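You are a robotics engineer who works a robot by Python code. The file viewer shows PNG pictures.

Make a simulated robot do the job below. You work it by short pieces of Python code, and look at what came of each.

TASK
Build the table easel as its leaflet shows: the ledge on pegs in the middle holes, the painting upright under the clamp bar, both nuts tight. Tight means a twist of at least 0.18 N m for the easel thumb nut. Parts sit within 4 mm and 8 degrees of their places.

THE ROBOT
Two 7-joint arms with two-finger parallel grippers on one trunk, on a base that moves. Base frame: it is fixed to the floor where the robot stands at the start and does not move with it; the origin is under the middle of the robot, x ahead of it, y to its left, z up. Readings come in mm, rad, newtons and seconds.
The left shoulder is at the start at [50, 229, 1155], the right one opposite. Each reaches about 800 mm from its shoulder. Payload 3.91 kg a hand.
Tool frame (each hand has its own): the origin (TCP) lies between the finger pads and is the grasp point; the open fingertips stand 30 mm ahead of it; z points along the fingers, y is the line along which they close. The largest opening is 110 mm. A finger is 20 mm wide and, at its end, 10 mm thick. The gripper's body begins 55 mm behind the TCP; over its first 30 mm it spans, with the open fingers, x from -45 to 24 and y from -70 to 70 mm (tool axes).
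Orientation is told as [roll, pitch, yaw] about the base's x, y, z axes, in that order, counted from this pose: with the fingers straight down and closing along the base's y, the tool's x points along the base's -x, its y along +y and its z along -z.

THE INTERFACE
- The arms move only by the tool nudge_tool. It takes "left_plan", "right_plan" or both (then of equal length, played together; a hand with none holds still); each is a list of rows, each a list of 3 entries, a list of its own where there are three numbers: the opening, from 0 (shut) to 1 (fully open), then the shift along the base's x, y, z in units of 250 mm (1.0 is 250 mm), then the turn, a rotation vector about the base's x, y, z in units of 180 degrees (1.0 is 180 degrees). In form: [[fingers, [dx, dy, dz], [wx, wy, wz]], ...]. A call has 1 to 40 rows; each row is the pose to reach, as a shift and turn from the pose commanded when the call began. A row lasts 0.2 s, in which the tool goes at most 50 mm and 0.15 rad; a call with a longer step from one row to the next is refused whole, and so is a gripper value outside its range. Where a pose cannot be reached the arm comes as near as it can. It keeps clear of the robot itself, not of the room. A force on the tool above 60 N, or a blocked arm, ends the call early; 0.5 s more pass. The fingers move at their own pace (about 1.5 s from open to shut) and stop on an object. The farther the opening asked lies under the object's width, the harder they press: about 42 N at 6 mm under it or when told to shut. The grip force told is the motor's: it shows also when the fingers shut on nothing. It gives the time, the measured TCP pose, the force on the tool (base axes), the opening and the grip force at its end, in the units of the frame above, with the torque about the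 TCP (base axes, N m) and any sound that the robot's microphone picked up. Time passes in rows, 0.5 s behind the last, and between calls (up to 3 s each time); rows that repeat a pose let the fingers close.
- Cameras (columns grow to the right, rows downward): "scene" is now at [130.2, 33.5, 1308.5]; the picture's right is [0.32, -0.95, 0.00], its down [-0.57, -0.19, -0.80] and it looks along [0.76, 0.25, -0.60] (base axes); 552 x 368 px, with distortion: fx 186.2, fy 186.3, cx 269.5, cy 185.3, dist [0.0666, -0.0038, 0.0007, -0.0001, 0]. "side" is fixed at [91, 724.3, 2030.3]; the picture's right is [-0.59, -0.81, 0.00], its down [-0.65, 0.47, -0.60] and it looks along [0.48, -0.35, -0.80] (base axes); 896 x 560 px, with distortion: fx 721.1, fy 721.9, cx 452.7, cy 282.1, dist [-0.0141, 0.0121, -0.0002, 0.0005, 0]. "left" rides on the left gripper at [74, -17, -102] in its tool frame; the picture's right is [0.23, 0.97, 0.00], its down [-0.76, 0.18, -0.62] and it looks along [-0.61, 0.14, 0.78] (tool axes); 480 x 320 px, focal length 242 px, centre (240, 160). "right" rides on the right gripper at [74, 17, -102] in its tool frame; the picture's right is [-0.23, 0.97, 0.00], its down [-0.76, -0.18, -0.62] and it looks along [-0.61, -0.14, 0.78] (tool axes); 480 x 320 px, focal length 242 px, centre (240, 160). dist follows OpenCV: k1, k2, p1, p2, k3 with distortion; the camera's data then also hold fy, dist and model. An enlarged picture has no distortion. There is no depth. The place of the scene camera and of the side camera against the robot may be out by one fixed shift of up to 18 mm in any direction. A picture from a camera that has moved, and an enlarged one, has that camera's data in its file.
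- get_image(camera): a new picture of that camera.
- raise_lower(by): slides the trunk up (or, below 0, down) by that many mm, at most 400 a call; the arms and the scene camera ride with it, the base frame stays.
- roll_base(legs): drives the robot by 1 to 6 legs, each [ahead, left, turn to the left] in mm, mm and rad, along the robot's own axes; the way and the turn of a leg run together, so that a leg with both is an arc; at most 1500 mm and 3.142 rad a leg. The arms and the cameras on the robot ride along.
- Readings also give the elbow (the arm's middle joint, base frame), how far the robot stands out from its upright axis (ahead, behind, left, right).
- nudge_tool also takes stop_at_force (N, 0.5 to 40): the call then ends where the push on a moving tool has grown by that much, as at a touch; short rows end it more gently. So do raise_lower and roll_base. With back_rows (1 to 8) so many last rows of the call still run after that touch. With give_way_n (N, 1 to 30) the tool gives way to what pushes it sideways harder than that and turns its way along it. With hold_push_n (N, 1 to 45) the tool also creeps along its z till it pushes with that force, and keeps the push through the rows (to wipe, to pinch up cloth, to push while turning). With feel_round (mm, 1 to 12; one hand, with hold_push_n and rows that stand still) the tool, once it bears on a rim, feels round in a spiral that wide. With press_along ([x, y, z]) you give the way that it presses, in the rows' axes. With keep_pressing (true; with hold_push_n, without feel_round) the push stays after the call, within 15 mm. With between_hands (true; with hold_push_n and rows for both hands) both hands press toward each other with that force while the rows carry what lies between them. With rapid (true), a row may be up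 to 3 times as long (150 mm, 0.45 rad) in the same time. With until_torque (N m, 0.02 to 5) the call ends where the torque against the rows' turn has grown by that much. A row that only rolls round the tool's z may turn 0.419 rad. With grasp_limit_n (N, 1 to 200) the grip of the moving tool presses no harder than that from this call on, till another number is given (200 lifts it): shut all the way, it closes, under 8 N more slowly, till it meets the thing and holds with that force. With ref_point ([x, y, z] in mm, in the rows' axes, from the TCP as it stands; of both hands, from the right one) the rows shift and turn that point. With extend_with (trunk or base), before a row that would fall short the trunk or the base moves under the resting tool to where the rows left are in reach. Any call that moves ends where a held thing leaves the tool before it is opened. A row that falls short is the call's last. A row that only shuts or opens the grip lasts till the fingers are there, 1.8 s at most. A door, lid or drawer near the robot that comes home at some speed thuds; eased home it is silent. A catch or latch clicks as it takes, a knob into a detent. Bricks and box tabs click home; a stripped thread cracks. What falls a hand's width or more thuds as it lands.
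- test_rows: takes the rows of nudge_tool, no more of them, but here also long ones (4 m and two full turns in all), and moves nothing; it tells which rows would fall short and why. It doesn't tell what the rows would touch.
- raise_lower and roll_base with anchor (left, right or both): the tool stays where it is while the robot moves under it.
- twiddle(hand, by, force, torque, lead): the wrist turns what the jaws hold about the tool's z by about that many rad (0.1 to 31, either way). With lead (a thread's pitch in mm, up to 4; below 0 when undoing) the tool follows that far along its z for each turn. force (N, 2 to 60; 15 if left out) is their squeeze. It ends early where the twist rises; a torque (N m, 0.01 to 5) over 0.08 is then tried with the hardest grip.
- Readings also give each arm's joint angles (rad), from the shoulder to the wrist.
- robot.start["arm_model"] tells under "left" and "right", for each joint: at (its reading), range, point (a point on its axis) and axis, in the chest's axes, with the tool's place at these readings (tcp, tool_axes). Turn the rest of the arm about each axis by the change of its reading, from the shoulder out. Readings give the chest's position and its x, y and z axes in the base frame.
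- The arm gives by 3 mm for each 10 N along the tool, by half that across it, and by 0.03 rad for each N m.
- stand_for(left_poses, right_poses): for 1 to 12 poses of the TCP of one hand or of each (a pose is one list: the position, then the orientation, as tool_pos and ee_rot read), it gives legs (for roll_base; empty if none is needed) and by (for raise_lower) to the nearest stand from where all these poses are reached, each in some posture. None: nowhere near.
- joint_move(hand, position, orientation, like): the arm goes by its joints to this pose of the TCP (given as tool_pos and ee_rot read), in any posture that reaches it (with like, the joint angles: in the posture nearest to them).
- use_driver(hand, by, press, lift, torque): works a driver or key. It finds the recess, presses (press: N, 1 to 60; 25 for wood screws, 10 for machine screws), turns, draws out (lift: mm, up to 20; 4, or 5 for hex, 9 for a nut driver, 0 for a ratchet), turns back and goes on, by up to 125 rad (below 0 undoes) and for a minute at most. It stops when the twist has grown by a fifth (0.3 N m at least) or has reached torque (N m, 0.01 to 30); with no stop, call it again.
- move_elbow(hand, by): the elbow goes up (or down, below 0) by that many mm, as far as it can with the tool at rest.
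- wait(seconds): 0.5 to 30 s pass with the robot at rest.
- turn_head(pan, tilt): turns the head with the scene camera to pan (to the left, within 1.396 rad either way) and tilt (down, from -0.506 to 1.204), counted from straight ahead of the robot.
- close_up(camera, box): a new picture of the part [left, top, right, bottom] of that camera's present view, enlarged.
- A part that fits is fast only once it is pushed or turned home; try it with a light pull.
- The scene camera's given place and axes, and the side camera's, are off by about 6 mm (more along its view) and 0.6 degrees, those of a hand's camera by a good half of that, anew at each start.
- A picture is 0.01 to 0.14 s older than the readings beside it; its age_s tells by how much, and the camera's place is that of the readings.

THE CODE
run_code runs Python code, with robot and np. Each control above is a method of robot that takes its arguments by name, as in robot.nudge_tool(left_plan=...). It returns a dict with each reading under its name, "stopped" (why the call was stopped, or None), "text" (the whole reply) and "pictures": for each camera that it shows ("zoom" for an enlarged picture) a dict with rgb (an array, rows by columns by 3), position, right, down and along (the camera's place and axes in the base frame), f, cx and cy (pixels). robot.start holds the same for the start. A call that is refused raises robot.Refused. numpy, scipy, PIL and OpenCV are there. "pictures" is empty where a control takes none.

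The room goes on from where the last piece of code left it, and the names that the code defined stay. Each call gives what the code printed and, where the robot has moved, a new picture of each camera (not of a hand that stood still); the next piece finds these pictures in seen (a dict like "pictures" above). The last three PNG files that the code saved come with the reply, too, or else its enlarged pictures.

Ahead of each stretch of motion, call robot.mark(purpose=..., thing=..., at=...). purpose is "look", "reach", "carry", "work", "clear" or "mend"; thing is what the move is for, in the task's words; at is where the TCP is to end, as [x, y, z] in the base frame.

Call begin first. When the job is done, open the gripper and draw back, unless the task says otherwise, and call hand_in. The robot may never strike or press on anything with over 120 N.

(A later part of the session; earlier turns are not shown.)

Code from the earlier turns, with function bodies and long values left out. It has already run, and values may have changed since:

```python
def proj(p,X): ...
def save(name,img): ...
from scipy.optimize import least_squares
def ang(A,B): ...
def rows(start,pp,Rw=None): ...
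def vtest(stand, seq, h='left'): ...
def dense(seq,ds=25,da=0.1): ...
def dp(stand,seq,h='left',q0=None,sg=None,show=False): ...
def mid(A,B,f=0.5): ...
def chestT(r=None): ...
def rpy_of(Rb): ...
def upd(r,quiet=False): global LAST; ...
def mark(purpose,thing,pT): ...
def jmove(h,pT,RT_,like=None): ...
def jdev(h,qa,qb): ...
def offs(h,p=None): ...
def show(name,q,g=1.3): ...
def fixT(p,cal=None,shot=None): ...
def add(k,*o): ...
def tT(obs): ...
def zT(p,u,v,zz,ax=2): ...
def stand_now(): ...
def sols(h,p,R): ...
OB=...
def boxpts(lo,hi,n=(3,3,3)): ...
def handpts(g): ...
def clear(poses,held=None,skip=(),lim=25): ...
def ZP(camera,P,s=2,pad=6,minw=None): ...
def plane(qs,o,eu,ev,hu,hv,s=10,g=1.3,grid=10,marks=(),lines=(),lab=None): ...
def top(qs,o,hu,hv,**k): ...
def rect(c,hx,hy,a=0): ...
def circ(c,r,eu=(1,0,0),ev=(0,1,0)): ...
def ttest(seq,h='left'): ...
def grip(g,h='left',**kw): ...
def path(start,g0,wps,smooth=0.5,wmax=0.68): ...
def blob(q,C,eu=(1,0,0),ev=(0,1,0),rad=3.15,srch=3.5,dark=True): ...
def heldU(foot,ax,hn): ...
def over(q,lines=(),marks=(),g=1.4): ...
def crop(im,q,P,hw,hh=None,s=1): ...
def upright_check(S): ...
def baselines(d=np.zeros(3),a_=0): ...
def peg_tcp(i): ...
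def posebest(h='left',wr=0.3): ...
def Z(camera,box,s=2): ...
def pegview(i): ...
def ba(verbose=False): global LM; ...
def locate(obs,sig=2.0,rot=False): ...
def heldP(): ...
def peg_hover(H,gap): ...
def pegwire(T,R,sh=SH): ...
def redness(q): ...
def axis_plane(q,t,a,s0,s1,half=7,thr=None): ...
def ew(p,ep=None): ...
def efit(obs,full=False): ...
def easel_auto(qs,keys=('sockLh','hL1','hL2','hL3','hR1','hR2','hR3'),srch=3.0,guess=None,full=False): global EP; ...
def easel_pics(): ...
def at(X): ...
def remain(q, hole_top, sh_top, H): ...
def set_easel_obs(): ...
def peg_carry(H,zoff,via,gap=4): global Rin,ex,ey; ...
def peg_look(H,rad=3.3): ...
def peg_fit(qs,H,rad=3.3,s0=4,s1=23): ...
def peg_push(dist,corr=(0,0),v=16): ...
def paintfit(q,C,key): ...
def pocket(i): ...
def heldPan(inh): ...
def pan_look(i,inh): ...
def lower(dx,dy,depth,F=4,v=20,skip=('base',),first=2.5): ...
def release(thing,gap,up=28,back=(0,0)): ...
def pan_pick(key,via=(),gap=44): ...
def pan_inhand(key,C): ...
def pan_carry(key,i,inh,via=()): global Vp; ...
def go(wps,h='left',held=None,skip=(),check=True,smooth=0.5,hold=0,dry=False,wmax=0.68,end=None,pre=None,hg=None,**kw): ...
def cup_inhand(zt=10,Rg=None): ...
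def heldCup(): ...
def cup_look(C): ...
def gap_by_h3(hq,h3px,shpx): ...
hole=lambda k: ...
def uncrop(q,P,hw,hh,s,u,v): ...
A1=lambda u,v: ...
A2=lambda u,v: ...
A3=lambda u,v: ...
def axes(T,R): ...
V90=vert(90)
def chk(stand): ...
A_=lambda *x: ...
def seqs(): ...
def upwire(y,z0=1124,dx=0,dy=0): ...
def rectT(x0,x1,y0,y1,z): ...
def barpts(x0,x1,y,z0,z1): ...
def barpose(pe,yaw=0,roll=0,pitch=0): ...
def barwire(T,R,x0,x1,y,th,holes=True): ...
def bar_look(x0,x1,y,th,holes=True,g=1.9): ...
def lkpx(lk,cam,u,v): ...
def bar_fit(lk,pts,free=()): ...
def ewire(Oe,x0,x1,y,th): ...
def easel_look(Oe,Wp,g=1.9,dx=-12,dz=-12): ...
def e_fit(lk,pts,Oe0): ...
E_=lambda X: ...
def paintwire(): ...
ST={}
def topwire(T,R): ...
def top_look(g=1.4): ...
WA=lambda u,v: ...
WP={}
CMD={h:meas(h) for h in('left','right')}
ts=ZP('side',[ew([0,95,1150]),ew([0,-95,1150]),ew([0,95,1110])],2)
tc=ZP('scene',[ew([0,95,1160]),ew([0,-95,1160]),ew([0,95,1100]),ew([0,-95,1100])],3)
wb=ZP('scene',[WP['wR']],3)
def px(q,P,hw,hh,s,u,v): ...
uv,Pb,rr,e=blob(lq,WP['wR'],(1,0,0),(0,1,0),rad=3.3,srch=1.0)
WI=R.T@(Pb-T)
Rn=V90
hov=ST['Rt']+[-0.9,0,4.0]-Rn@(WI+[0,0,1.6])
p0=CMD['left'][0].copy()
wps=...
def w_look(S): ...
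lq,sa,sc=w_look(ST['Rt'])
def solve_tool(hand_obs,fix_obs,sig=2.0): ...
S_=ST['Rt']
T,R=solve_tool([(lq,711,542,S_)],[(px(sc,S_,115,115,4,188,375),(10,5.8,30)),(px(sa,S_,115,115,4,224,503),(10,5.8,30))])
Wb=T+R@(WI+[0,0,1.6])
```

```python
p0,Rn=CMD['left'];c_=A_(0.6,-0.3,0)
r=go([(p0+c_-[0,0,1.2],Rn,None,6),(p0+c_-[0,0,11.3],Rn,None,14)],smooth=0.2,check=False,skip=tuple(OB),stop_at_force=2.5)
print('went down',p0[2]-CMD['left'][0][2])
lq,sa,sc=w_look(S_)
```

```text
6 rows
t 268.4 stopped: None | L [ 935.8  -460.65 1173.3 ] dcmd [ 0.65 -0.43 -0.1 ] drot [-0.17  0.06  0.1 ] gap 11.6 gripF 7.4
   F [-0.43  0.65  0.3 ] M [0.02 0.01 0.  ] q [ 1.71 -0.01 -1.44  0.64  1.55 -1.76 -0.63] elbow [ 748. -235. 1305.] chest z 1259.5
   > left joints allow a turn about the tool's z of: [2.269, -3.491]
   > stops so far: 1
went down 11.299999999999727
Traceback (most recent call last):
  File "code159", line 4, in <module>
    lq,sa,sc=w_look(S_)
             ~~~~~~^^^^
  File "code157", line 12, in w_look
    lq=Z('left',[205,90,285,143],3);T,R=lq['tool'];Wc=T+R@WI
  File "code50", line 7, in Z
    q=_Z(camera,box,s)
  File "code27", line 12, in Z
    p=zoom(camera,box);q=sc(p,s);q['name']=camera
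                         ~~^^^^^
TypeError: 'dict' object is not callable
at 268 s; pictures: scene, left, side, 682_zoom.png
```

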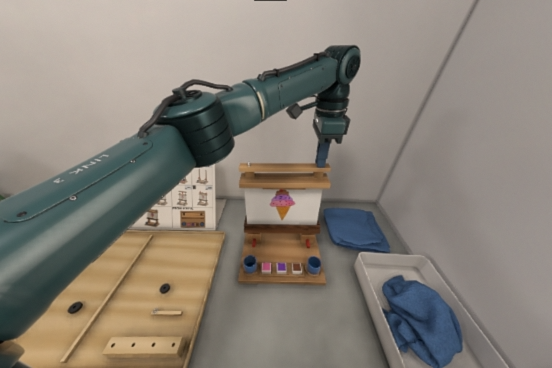

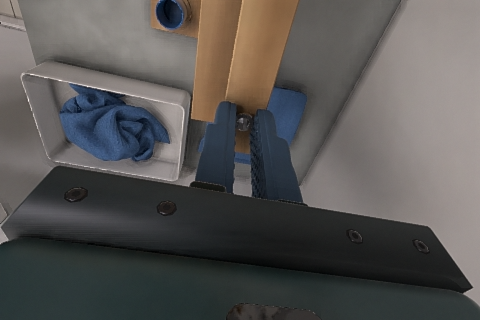

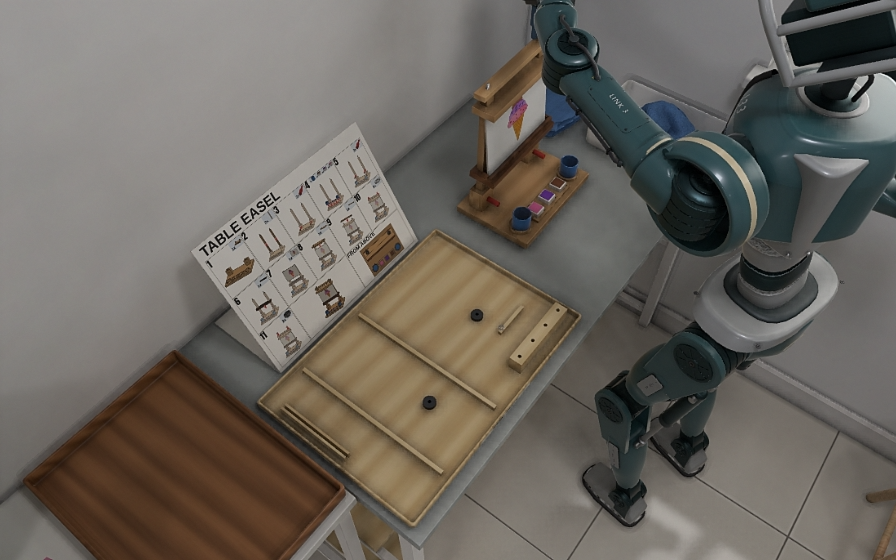

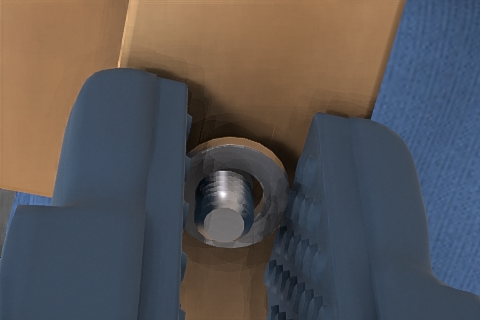

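```python
import linecache, ast
found=None
for nm,ent in list(linecache.cache.items()):
    if nm.startswith('code') and len(ent)>2:
        src=''.join(ent[2])
        try: tree=ast.parse(src)
        except Exception: continue
        for n in tree.body:
            if isinstance(n,ast.FunctionDef) and n.name=='sc': found=ast.get_source_segment(src,n)
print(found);exec(found)
p0,Ra=CMD['left'];t_=p0+[-45,32,30]
mark('clear','washer',t_)
r=go([(p0+[0,0,22],Ra,22,80),(t_,Ra,22,160)],pre=22,smooth=0.3,skip=('topE','upR'))
g=A_(698.3,-25.6,842.0)
mark('reach','washer',g)
r=go([(A_(810,-340,1175),V90,26,200),(A_(725,-100,990),V90,26,230),(g+[2,-6,55],V90,26,190),(g+[0,0,16],V90,26,80),(g,V90,26,28)],hold=1,skip=('wrail',))
lq=Z('left',[195,60,305,150],3);save('c.png',over(lq,[circ(WP[k],6) for k in('wL',)]+[rectT(693.8,701.8,-95.7,-16.1,814.4)],g=1.1))
ts=ZP('side',[ew([0,95,1150]),ew([0,-95,1150]),ew([0,95,1110])],2);tc=ZP('scene',[ew([0,95,1160]),ew([0,-95,1160]),ew([0,95,1100]),ew([0,-95,1100])],3)
def studs_show():
    save('a.png',np.hstack([crop(over(ts,[],g=1.4),ts,ew([0,s*95,1145]),110,110,4) for s in(1,-1)]))
    save('b.png',np.hstack([crop(over(tc,[],g=1.4),tc,ew([0,s*95,1145]),110,110,4) for s in(1,-1)]))
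studs_show()
```

```text
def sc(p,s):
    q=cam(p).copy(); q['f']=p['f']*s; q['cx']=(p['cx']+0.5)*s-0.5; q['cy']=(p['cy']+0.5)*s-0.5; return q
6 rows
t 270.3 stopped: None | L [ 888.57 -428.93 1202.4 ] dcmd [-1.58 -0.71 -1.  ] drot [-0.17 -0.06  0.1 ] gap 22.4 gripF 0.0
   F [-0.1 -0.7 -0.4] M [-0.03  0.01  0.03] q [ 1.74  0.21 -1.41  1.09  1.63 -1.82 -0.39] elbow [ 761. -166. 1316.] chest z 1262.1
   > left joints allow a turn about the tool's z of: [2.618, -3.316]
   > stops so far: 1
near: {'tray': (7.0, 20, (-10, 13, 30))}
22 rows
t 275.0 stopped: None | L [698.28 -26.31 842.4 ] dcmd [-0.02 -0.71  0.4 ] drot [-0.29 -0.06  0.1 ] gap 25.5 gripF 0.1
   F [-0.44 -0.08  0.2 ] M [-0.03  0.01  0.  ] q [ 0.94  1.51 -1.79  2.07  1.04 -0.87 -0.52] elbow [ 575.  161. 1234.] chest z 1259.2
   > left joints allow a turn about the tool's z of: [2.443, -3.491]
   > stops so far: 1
at 275 s; pictures: scene, left, side, c.png, a.png, b.png
```

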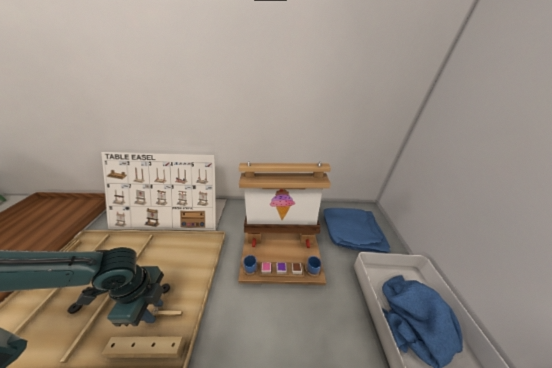

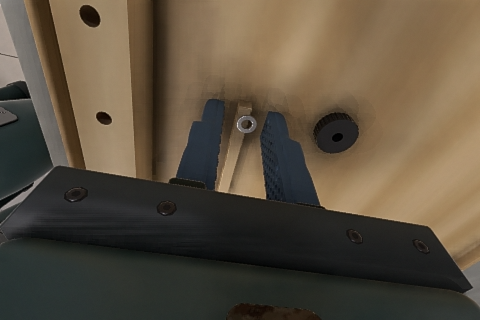

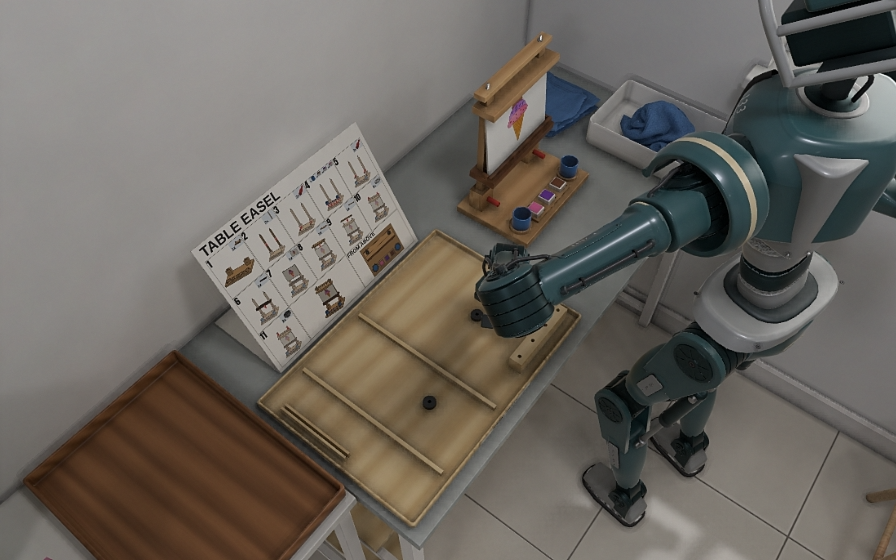

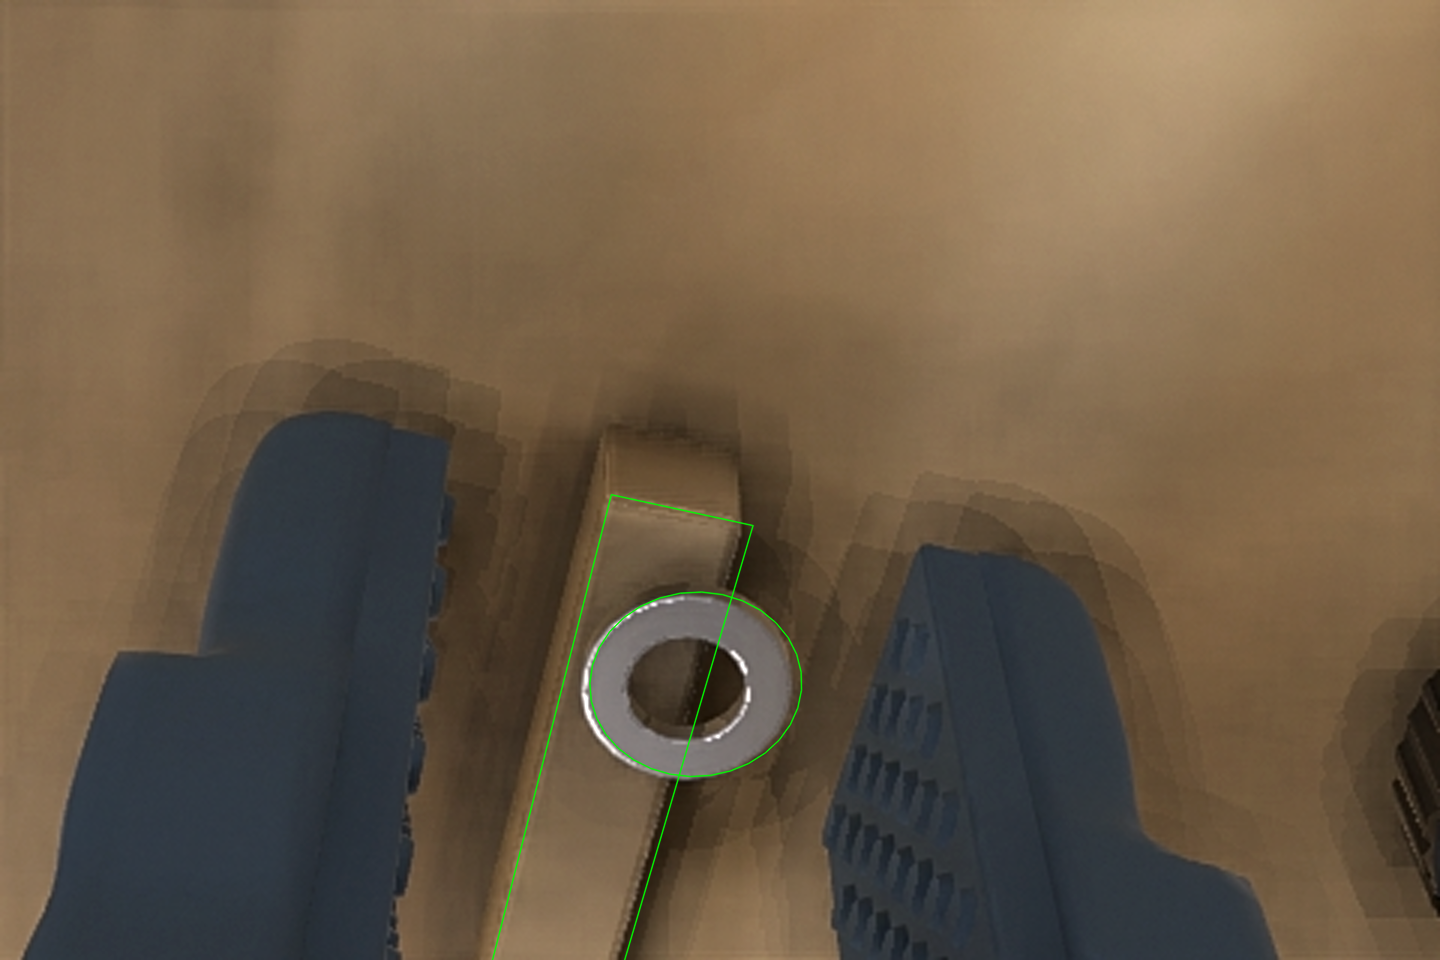

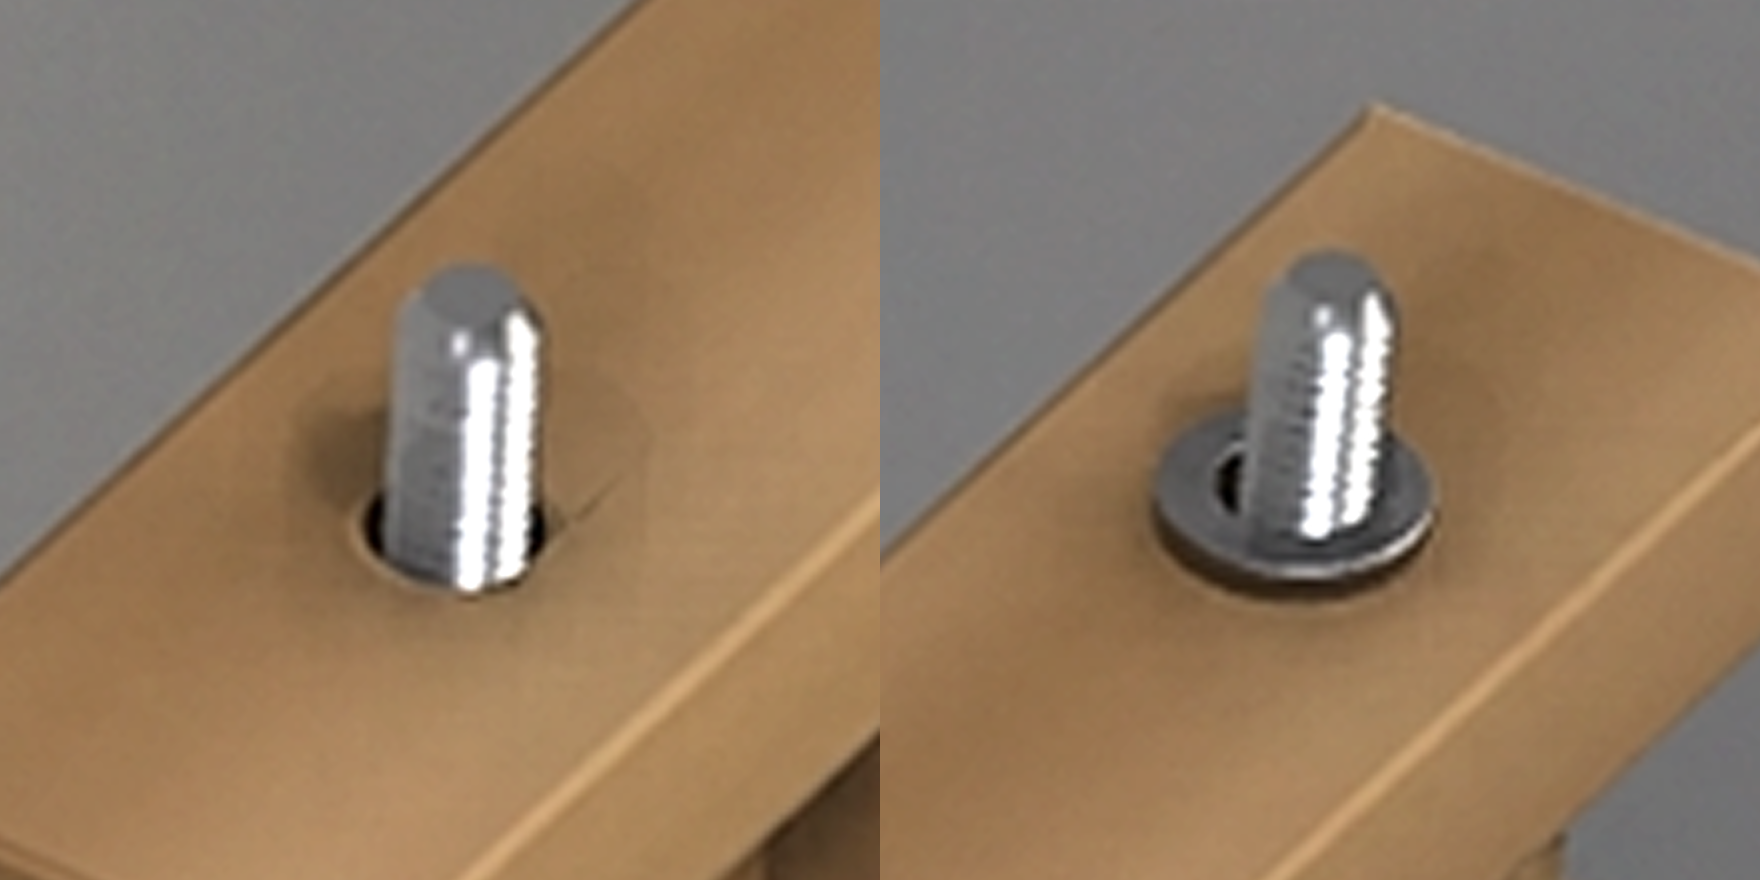

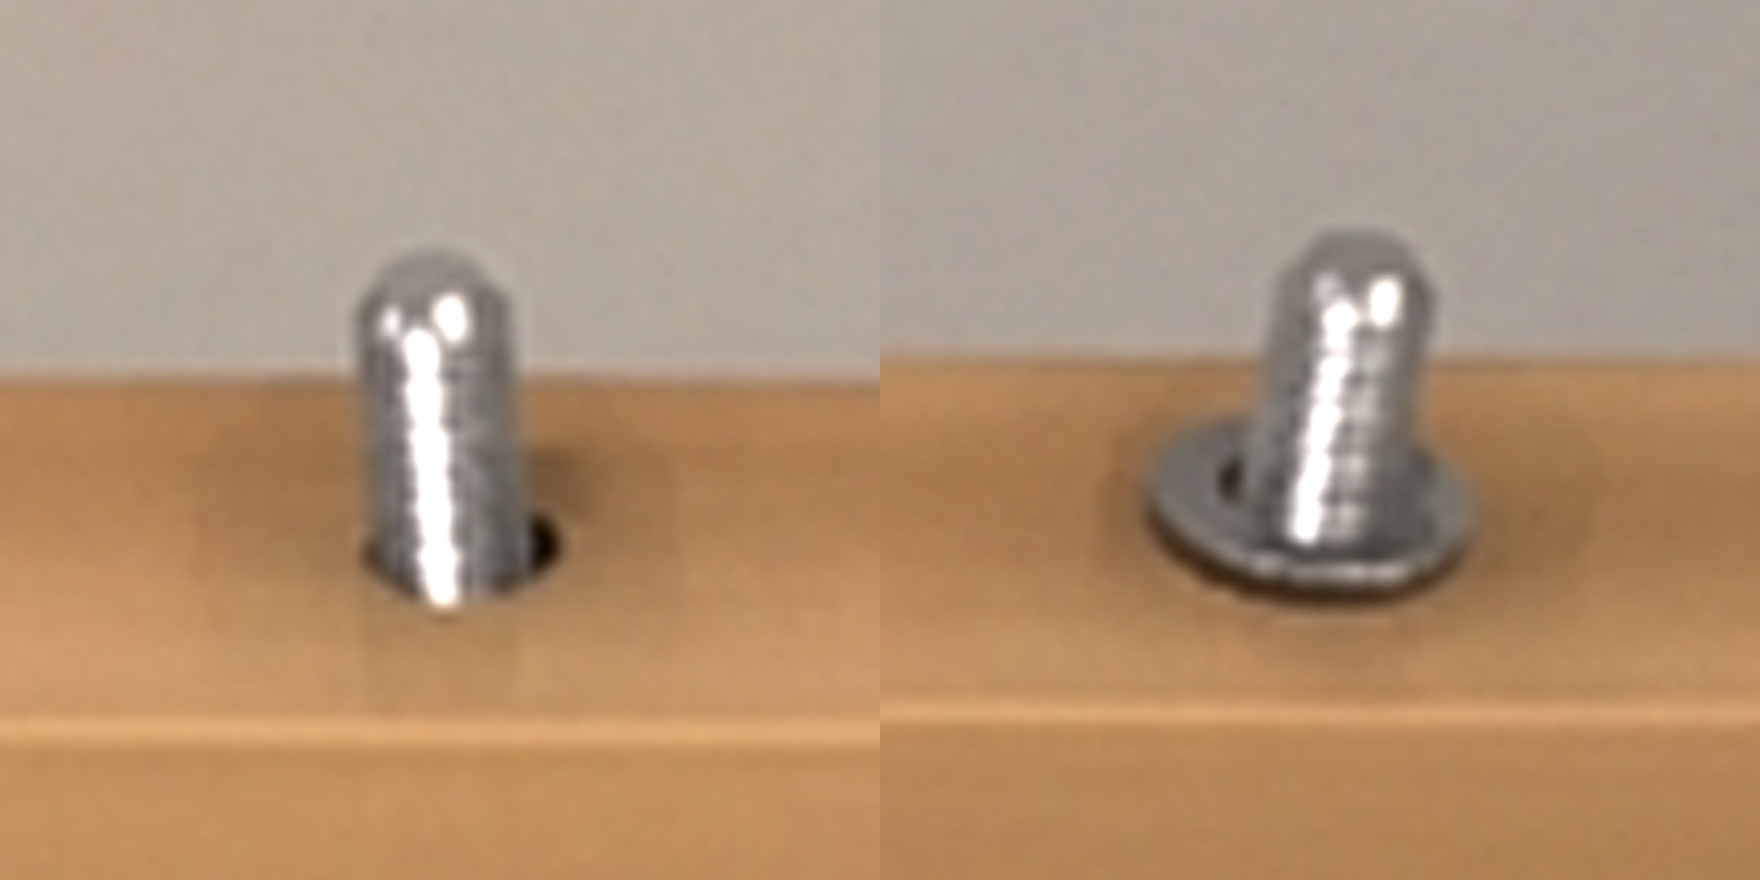

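```python
nq=Z('left',[300,100,380,165],2)
r=grip(0)
lq=Z('left',[205,90,285,143],3)
T,R=lq['tool'];P_=A_(T[0],WP['wL'][1],816.1)
uv,Pb,rr,e=blob(lq,P_,(1,0,0),(0,1,0),rad=3.3,srch=1.5);WI=R.T@(Pb-T);print(WI,rr,e)
save('c.png',over(lq,[circ(Pb,6),circ(Pb,3.3)],g=1.1));show('a.png',nq,2.0)
```

```text
t 276.4 stopped: None | L [698.19 -26.28 842.3 ] dcmd [-0.11 -0.68  0.3 ] drot [-0.29 -0.06  0.1 ] gap 11.2 gripF 16.0
   F [ 0.64 -0.29  0.3 ] M [-0.05  0.    0.  ] q [ 0.94  1.51 -1.79  2.07  1.04 -0.87 -0.52] elbow [ 575.  161. 1234.] chest z 1259.3
   > left joints allow a turn about the tool's z of: [2.443, -3.491]
   > stops so far: 1
[-0.32 -0.03 25.99] 3.36592027181317 0.019379382799401323
at 276 s; pictures: scene, left, side, c.png, a.png
```

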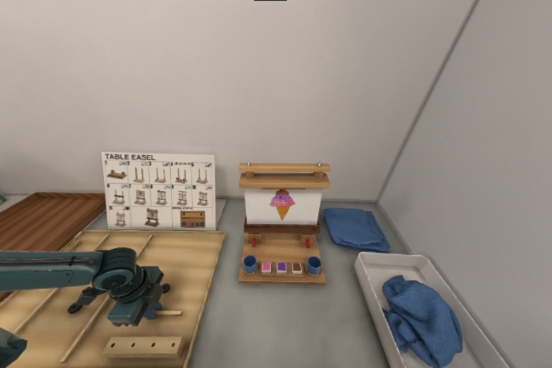

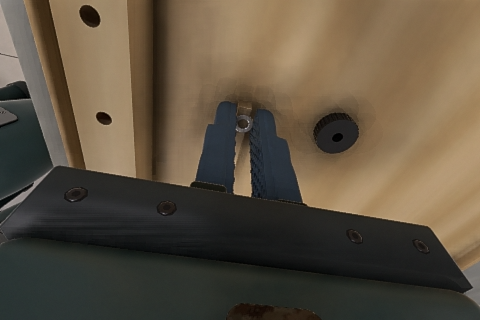

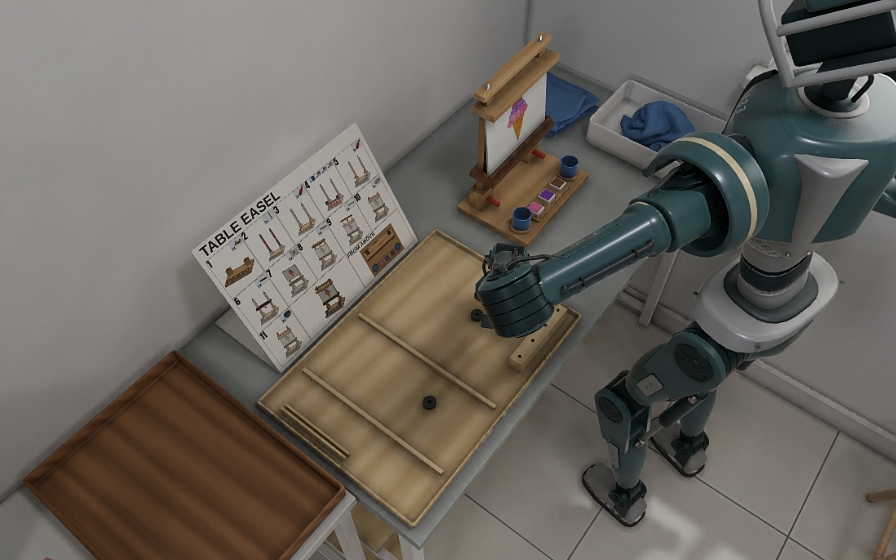

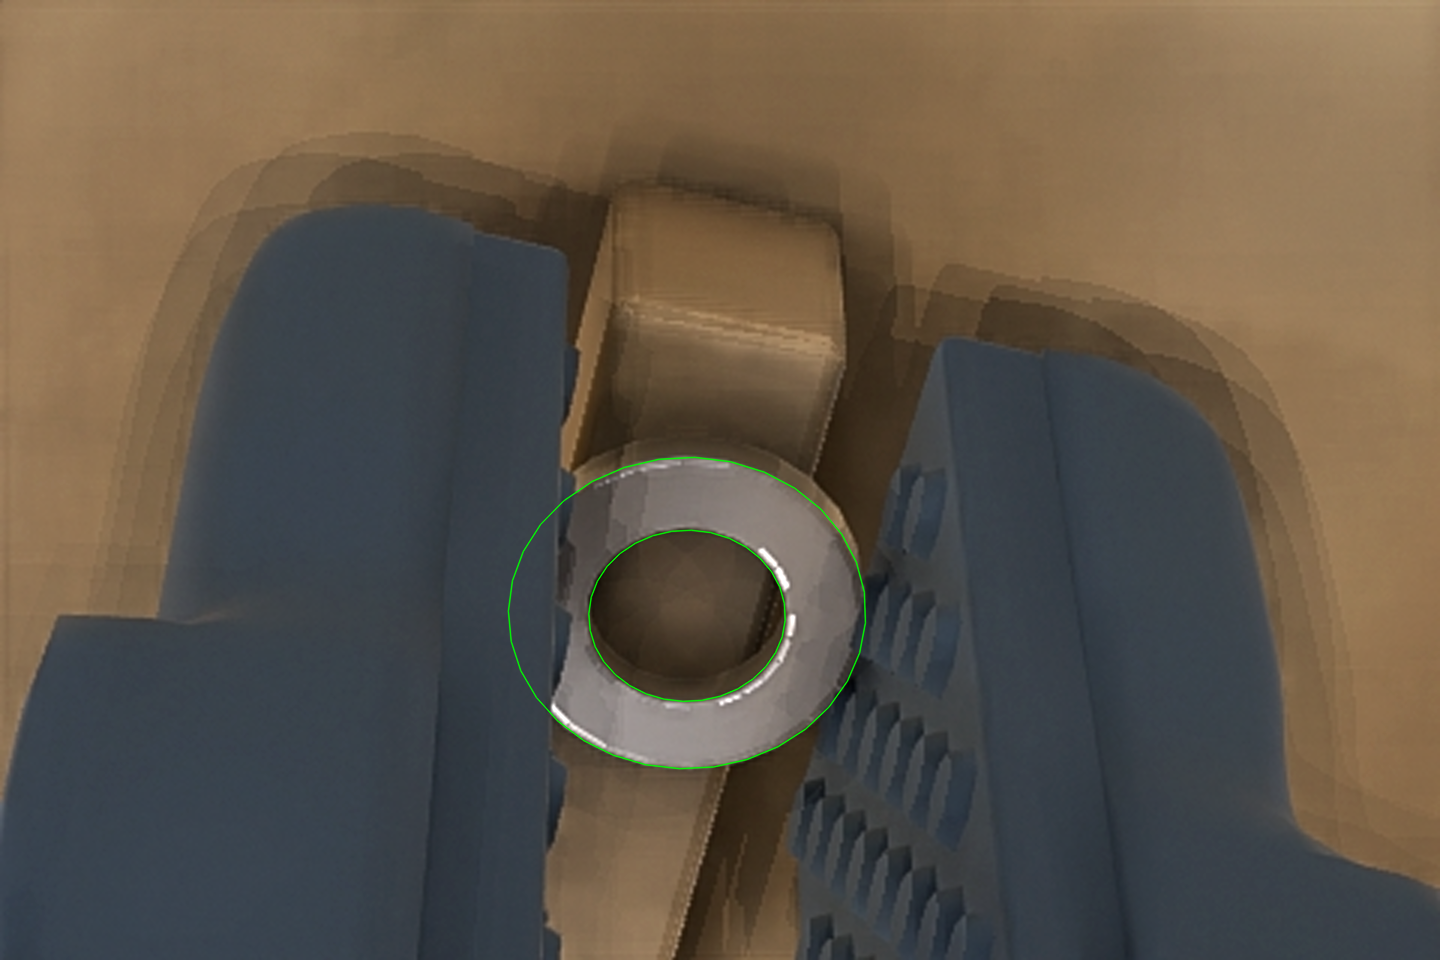

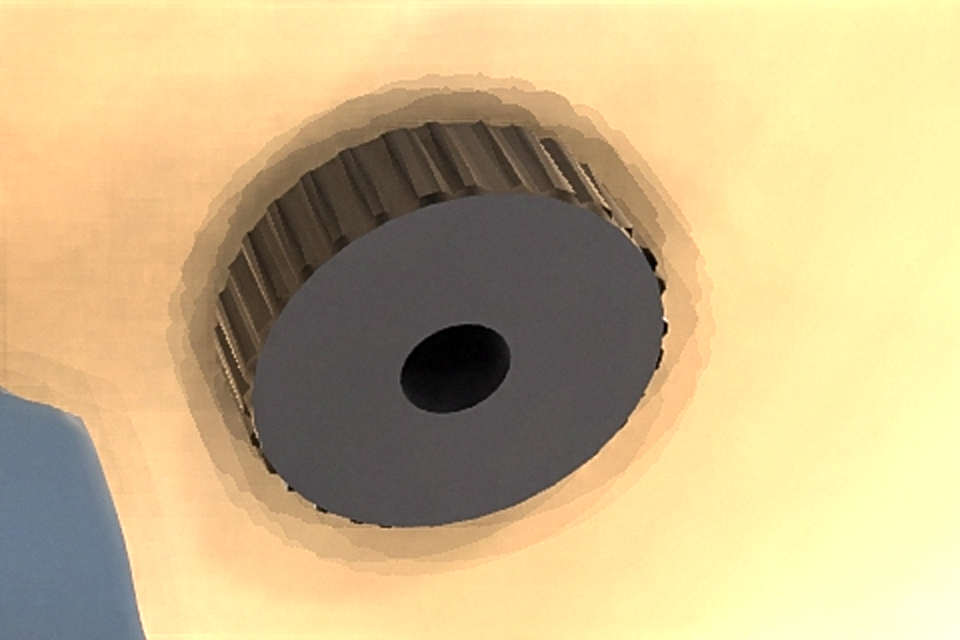

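```python
S_=ST['Lt'];Rn=V90;hov=S_+[-0.3,-0.2,4.6]-Rn@(WI+[0,0,1.6]);print(hov)
p0=CMD['left'][0].copy()
wps=[(p0+[0,0,35],Rn,None,70),(A_(745,-90,1010),Rn,None,200),(A_(835,-210,1175),Rn,None,230),(hov+[-45,22,15],Rn,None,170),(hov+[-5,2,9],Rn,None,90),(hov,Rn,None,25)]
mark('carry','washer',hov-[0,0,13])
r=go(wps,hg=12,skip=('table','tray','wrail'),hold=2)
lq,sa_,sc_=w_look(S_)
```

```text
[ 929.5  -269.46 1184.75]
near: {'upL': (2.7, 20, (-10, 6, 30))}
23 rows
t 281.1 stopped: None | L [ 926.86 -269.02 1184.3 ] dcmd [-2.64  0.44 -0.45] drot [-0.17  0.06  0.1 ] gap 11.2 gripF 16.1
   F [-0.06 -0.19 -0.2 ] M [-0.01 -0.02  0.02] q [ 1.74  0.64 -1.46  1.33  1.66 -1.8  -0.58] elbow [ 753.  -34. 1305.] chest z 1259.0
   > left joints allow a turn about the tool's z of: [2.269, -3.491]
   > stops so far: 1
at 281 s; pictures: scene, left, side, c.png, a.png
```

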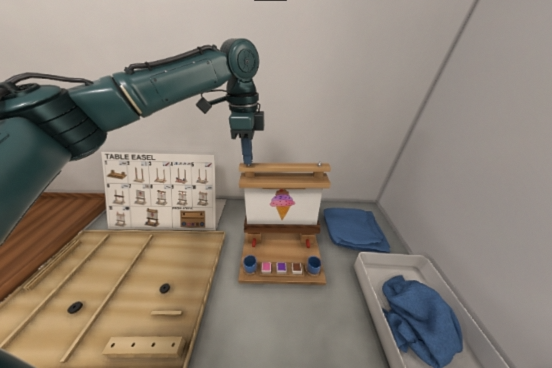

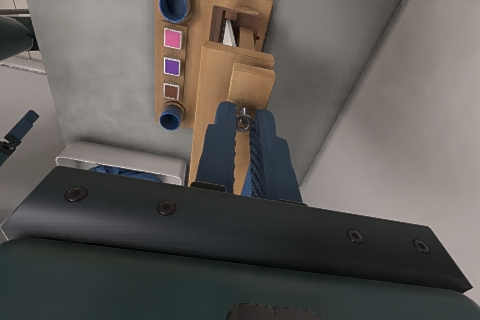

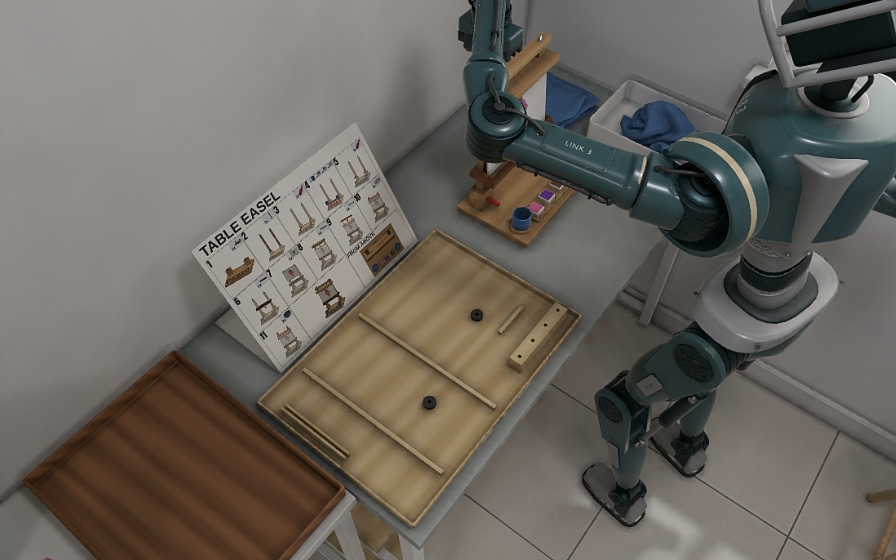

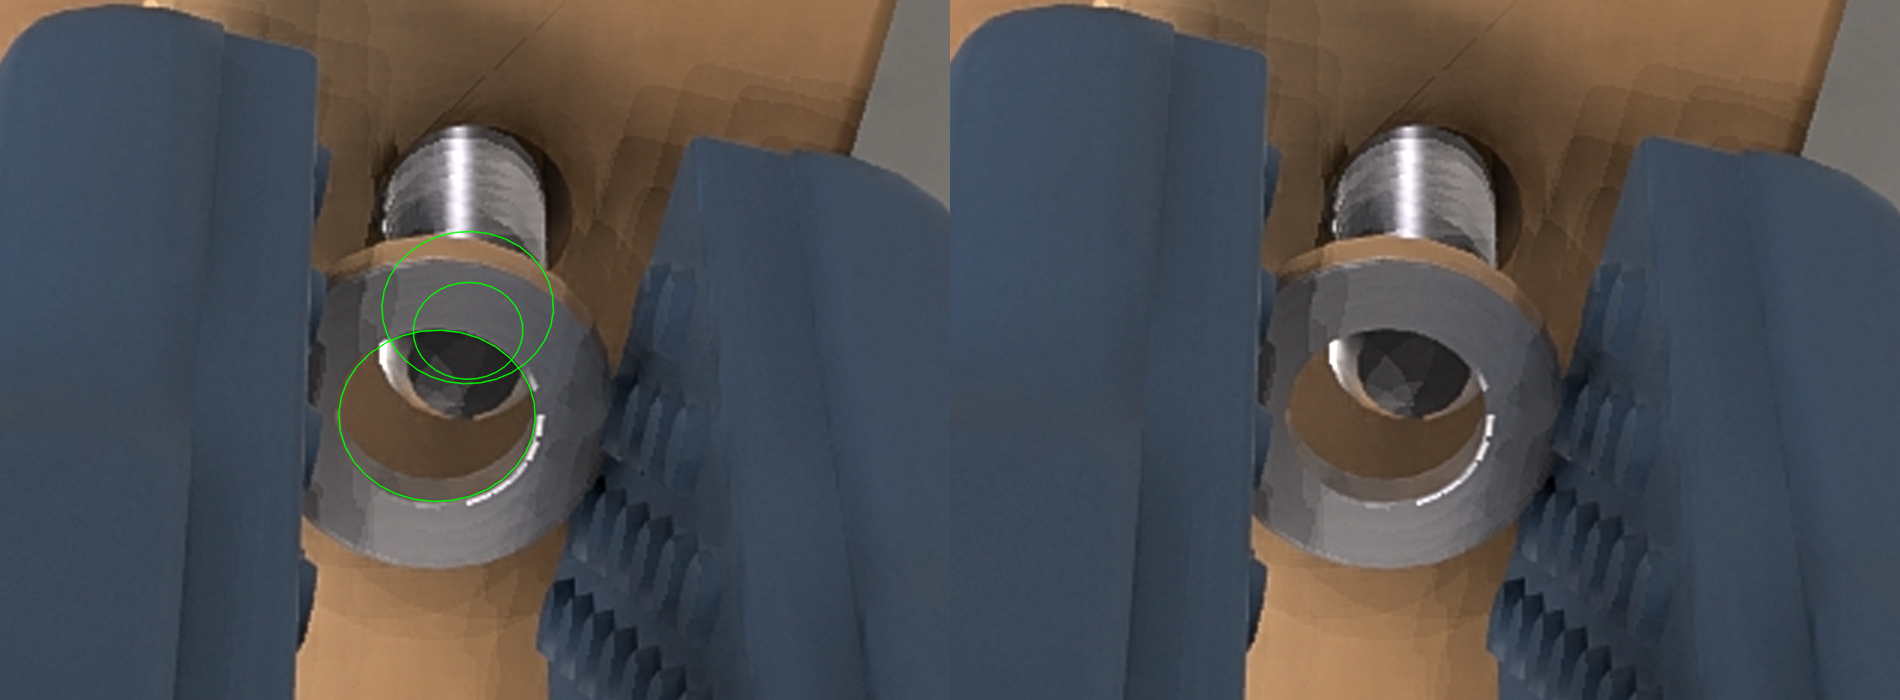

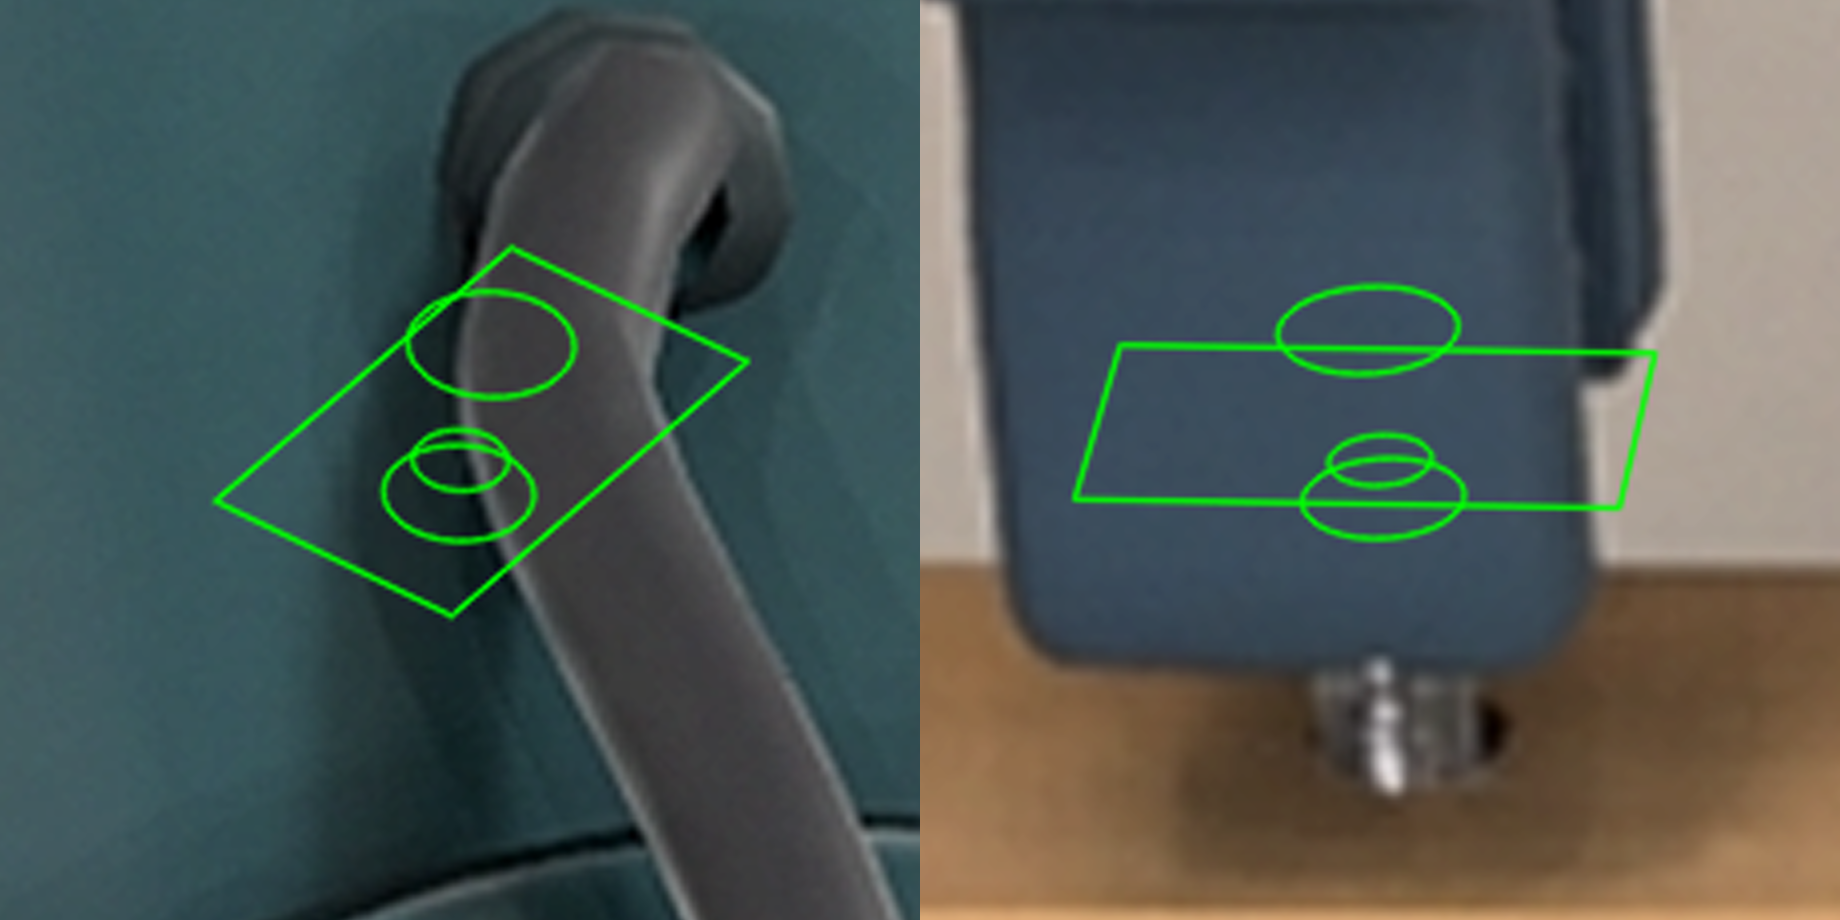

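```python
T,R=solve_tool([(lq,715,565,S_)],[(px(sc_,S_,115,115,4,712,378),(-9.7,5.6,30))])
Wb=T+R@(WI+[0,0,1.6]);off=Wb-S_;print('washer bottom minus stud tip',off)
p0,Rn=CMD['left'];c_=A_(-off[0]*0.75,-off[1]*0.75,0);dz=(T[2]-30)-1141.9
assert np.linalg.norm(c_)<2 and 9<dz<14
r=go([(p0+c_-[0,0,1.2],Rn,None,6),(p0+c_-[0,0,dz],Rn,None,14)],smooth=0.2,check=False,skip=tuple(OB),stop_at_force=2.5)
print('went down',p0[2]-CMD['left'][0][2])
lq,sa_,sc_=w_look(S_)
```

```text
shift [-0.07  0.73 -1.03] res [-0.  -0.3 -0.5  0.3]
washer bottom minus stud tip [-1.18  0.61  3.43]
7 rows
t 282.8 stopped: None | L [ 931.23 -268.02 1173.2 ] dcmd [0.84 1.9  0.13] drot [-0.17 -0.06  0.1 ] gap 11.2 gripF 15.6
   F [ 0.01  0.73 -0.2 ] M [-0.01  0.    0.03] q [ 1.71  0.64 -1.46  1.33  1.64 -1.78 -0.58] elbow [ 753.  -37. 1297.] chest z 1259.0
   > left joints allow a turn about the tool's z of: [2.269, -3.491]
   > stops so far: 1
went down 11.68141877127664
at 283 s; pictures: scene, left, side, c.png, a.png
```

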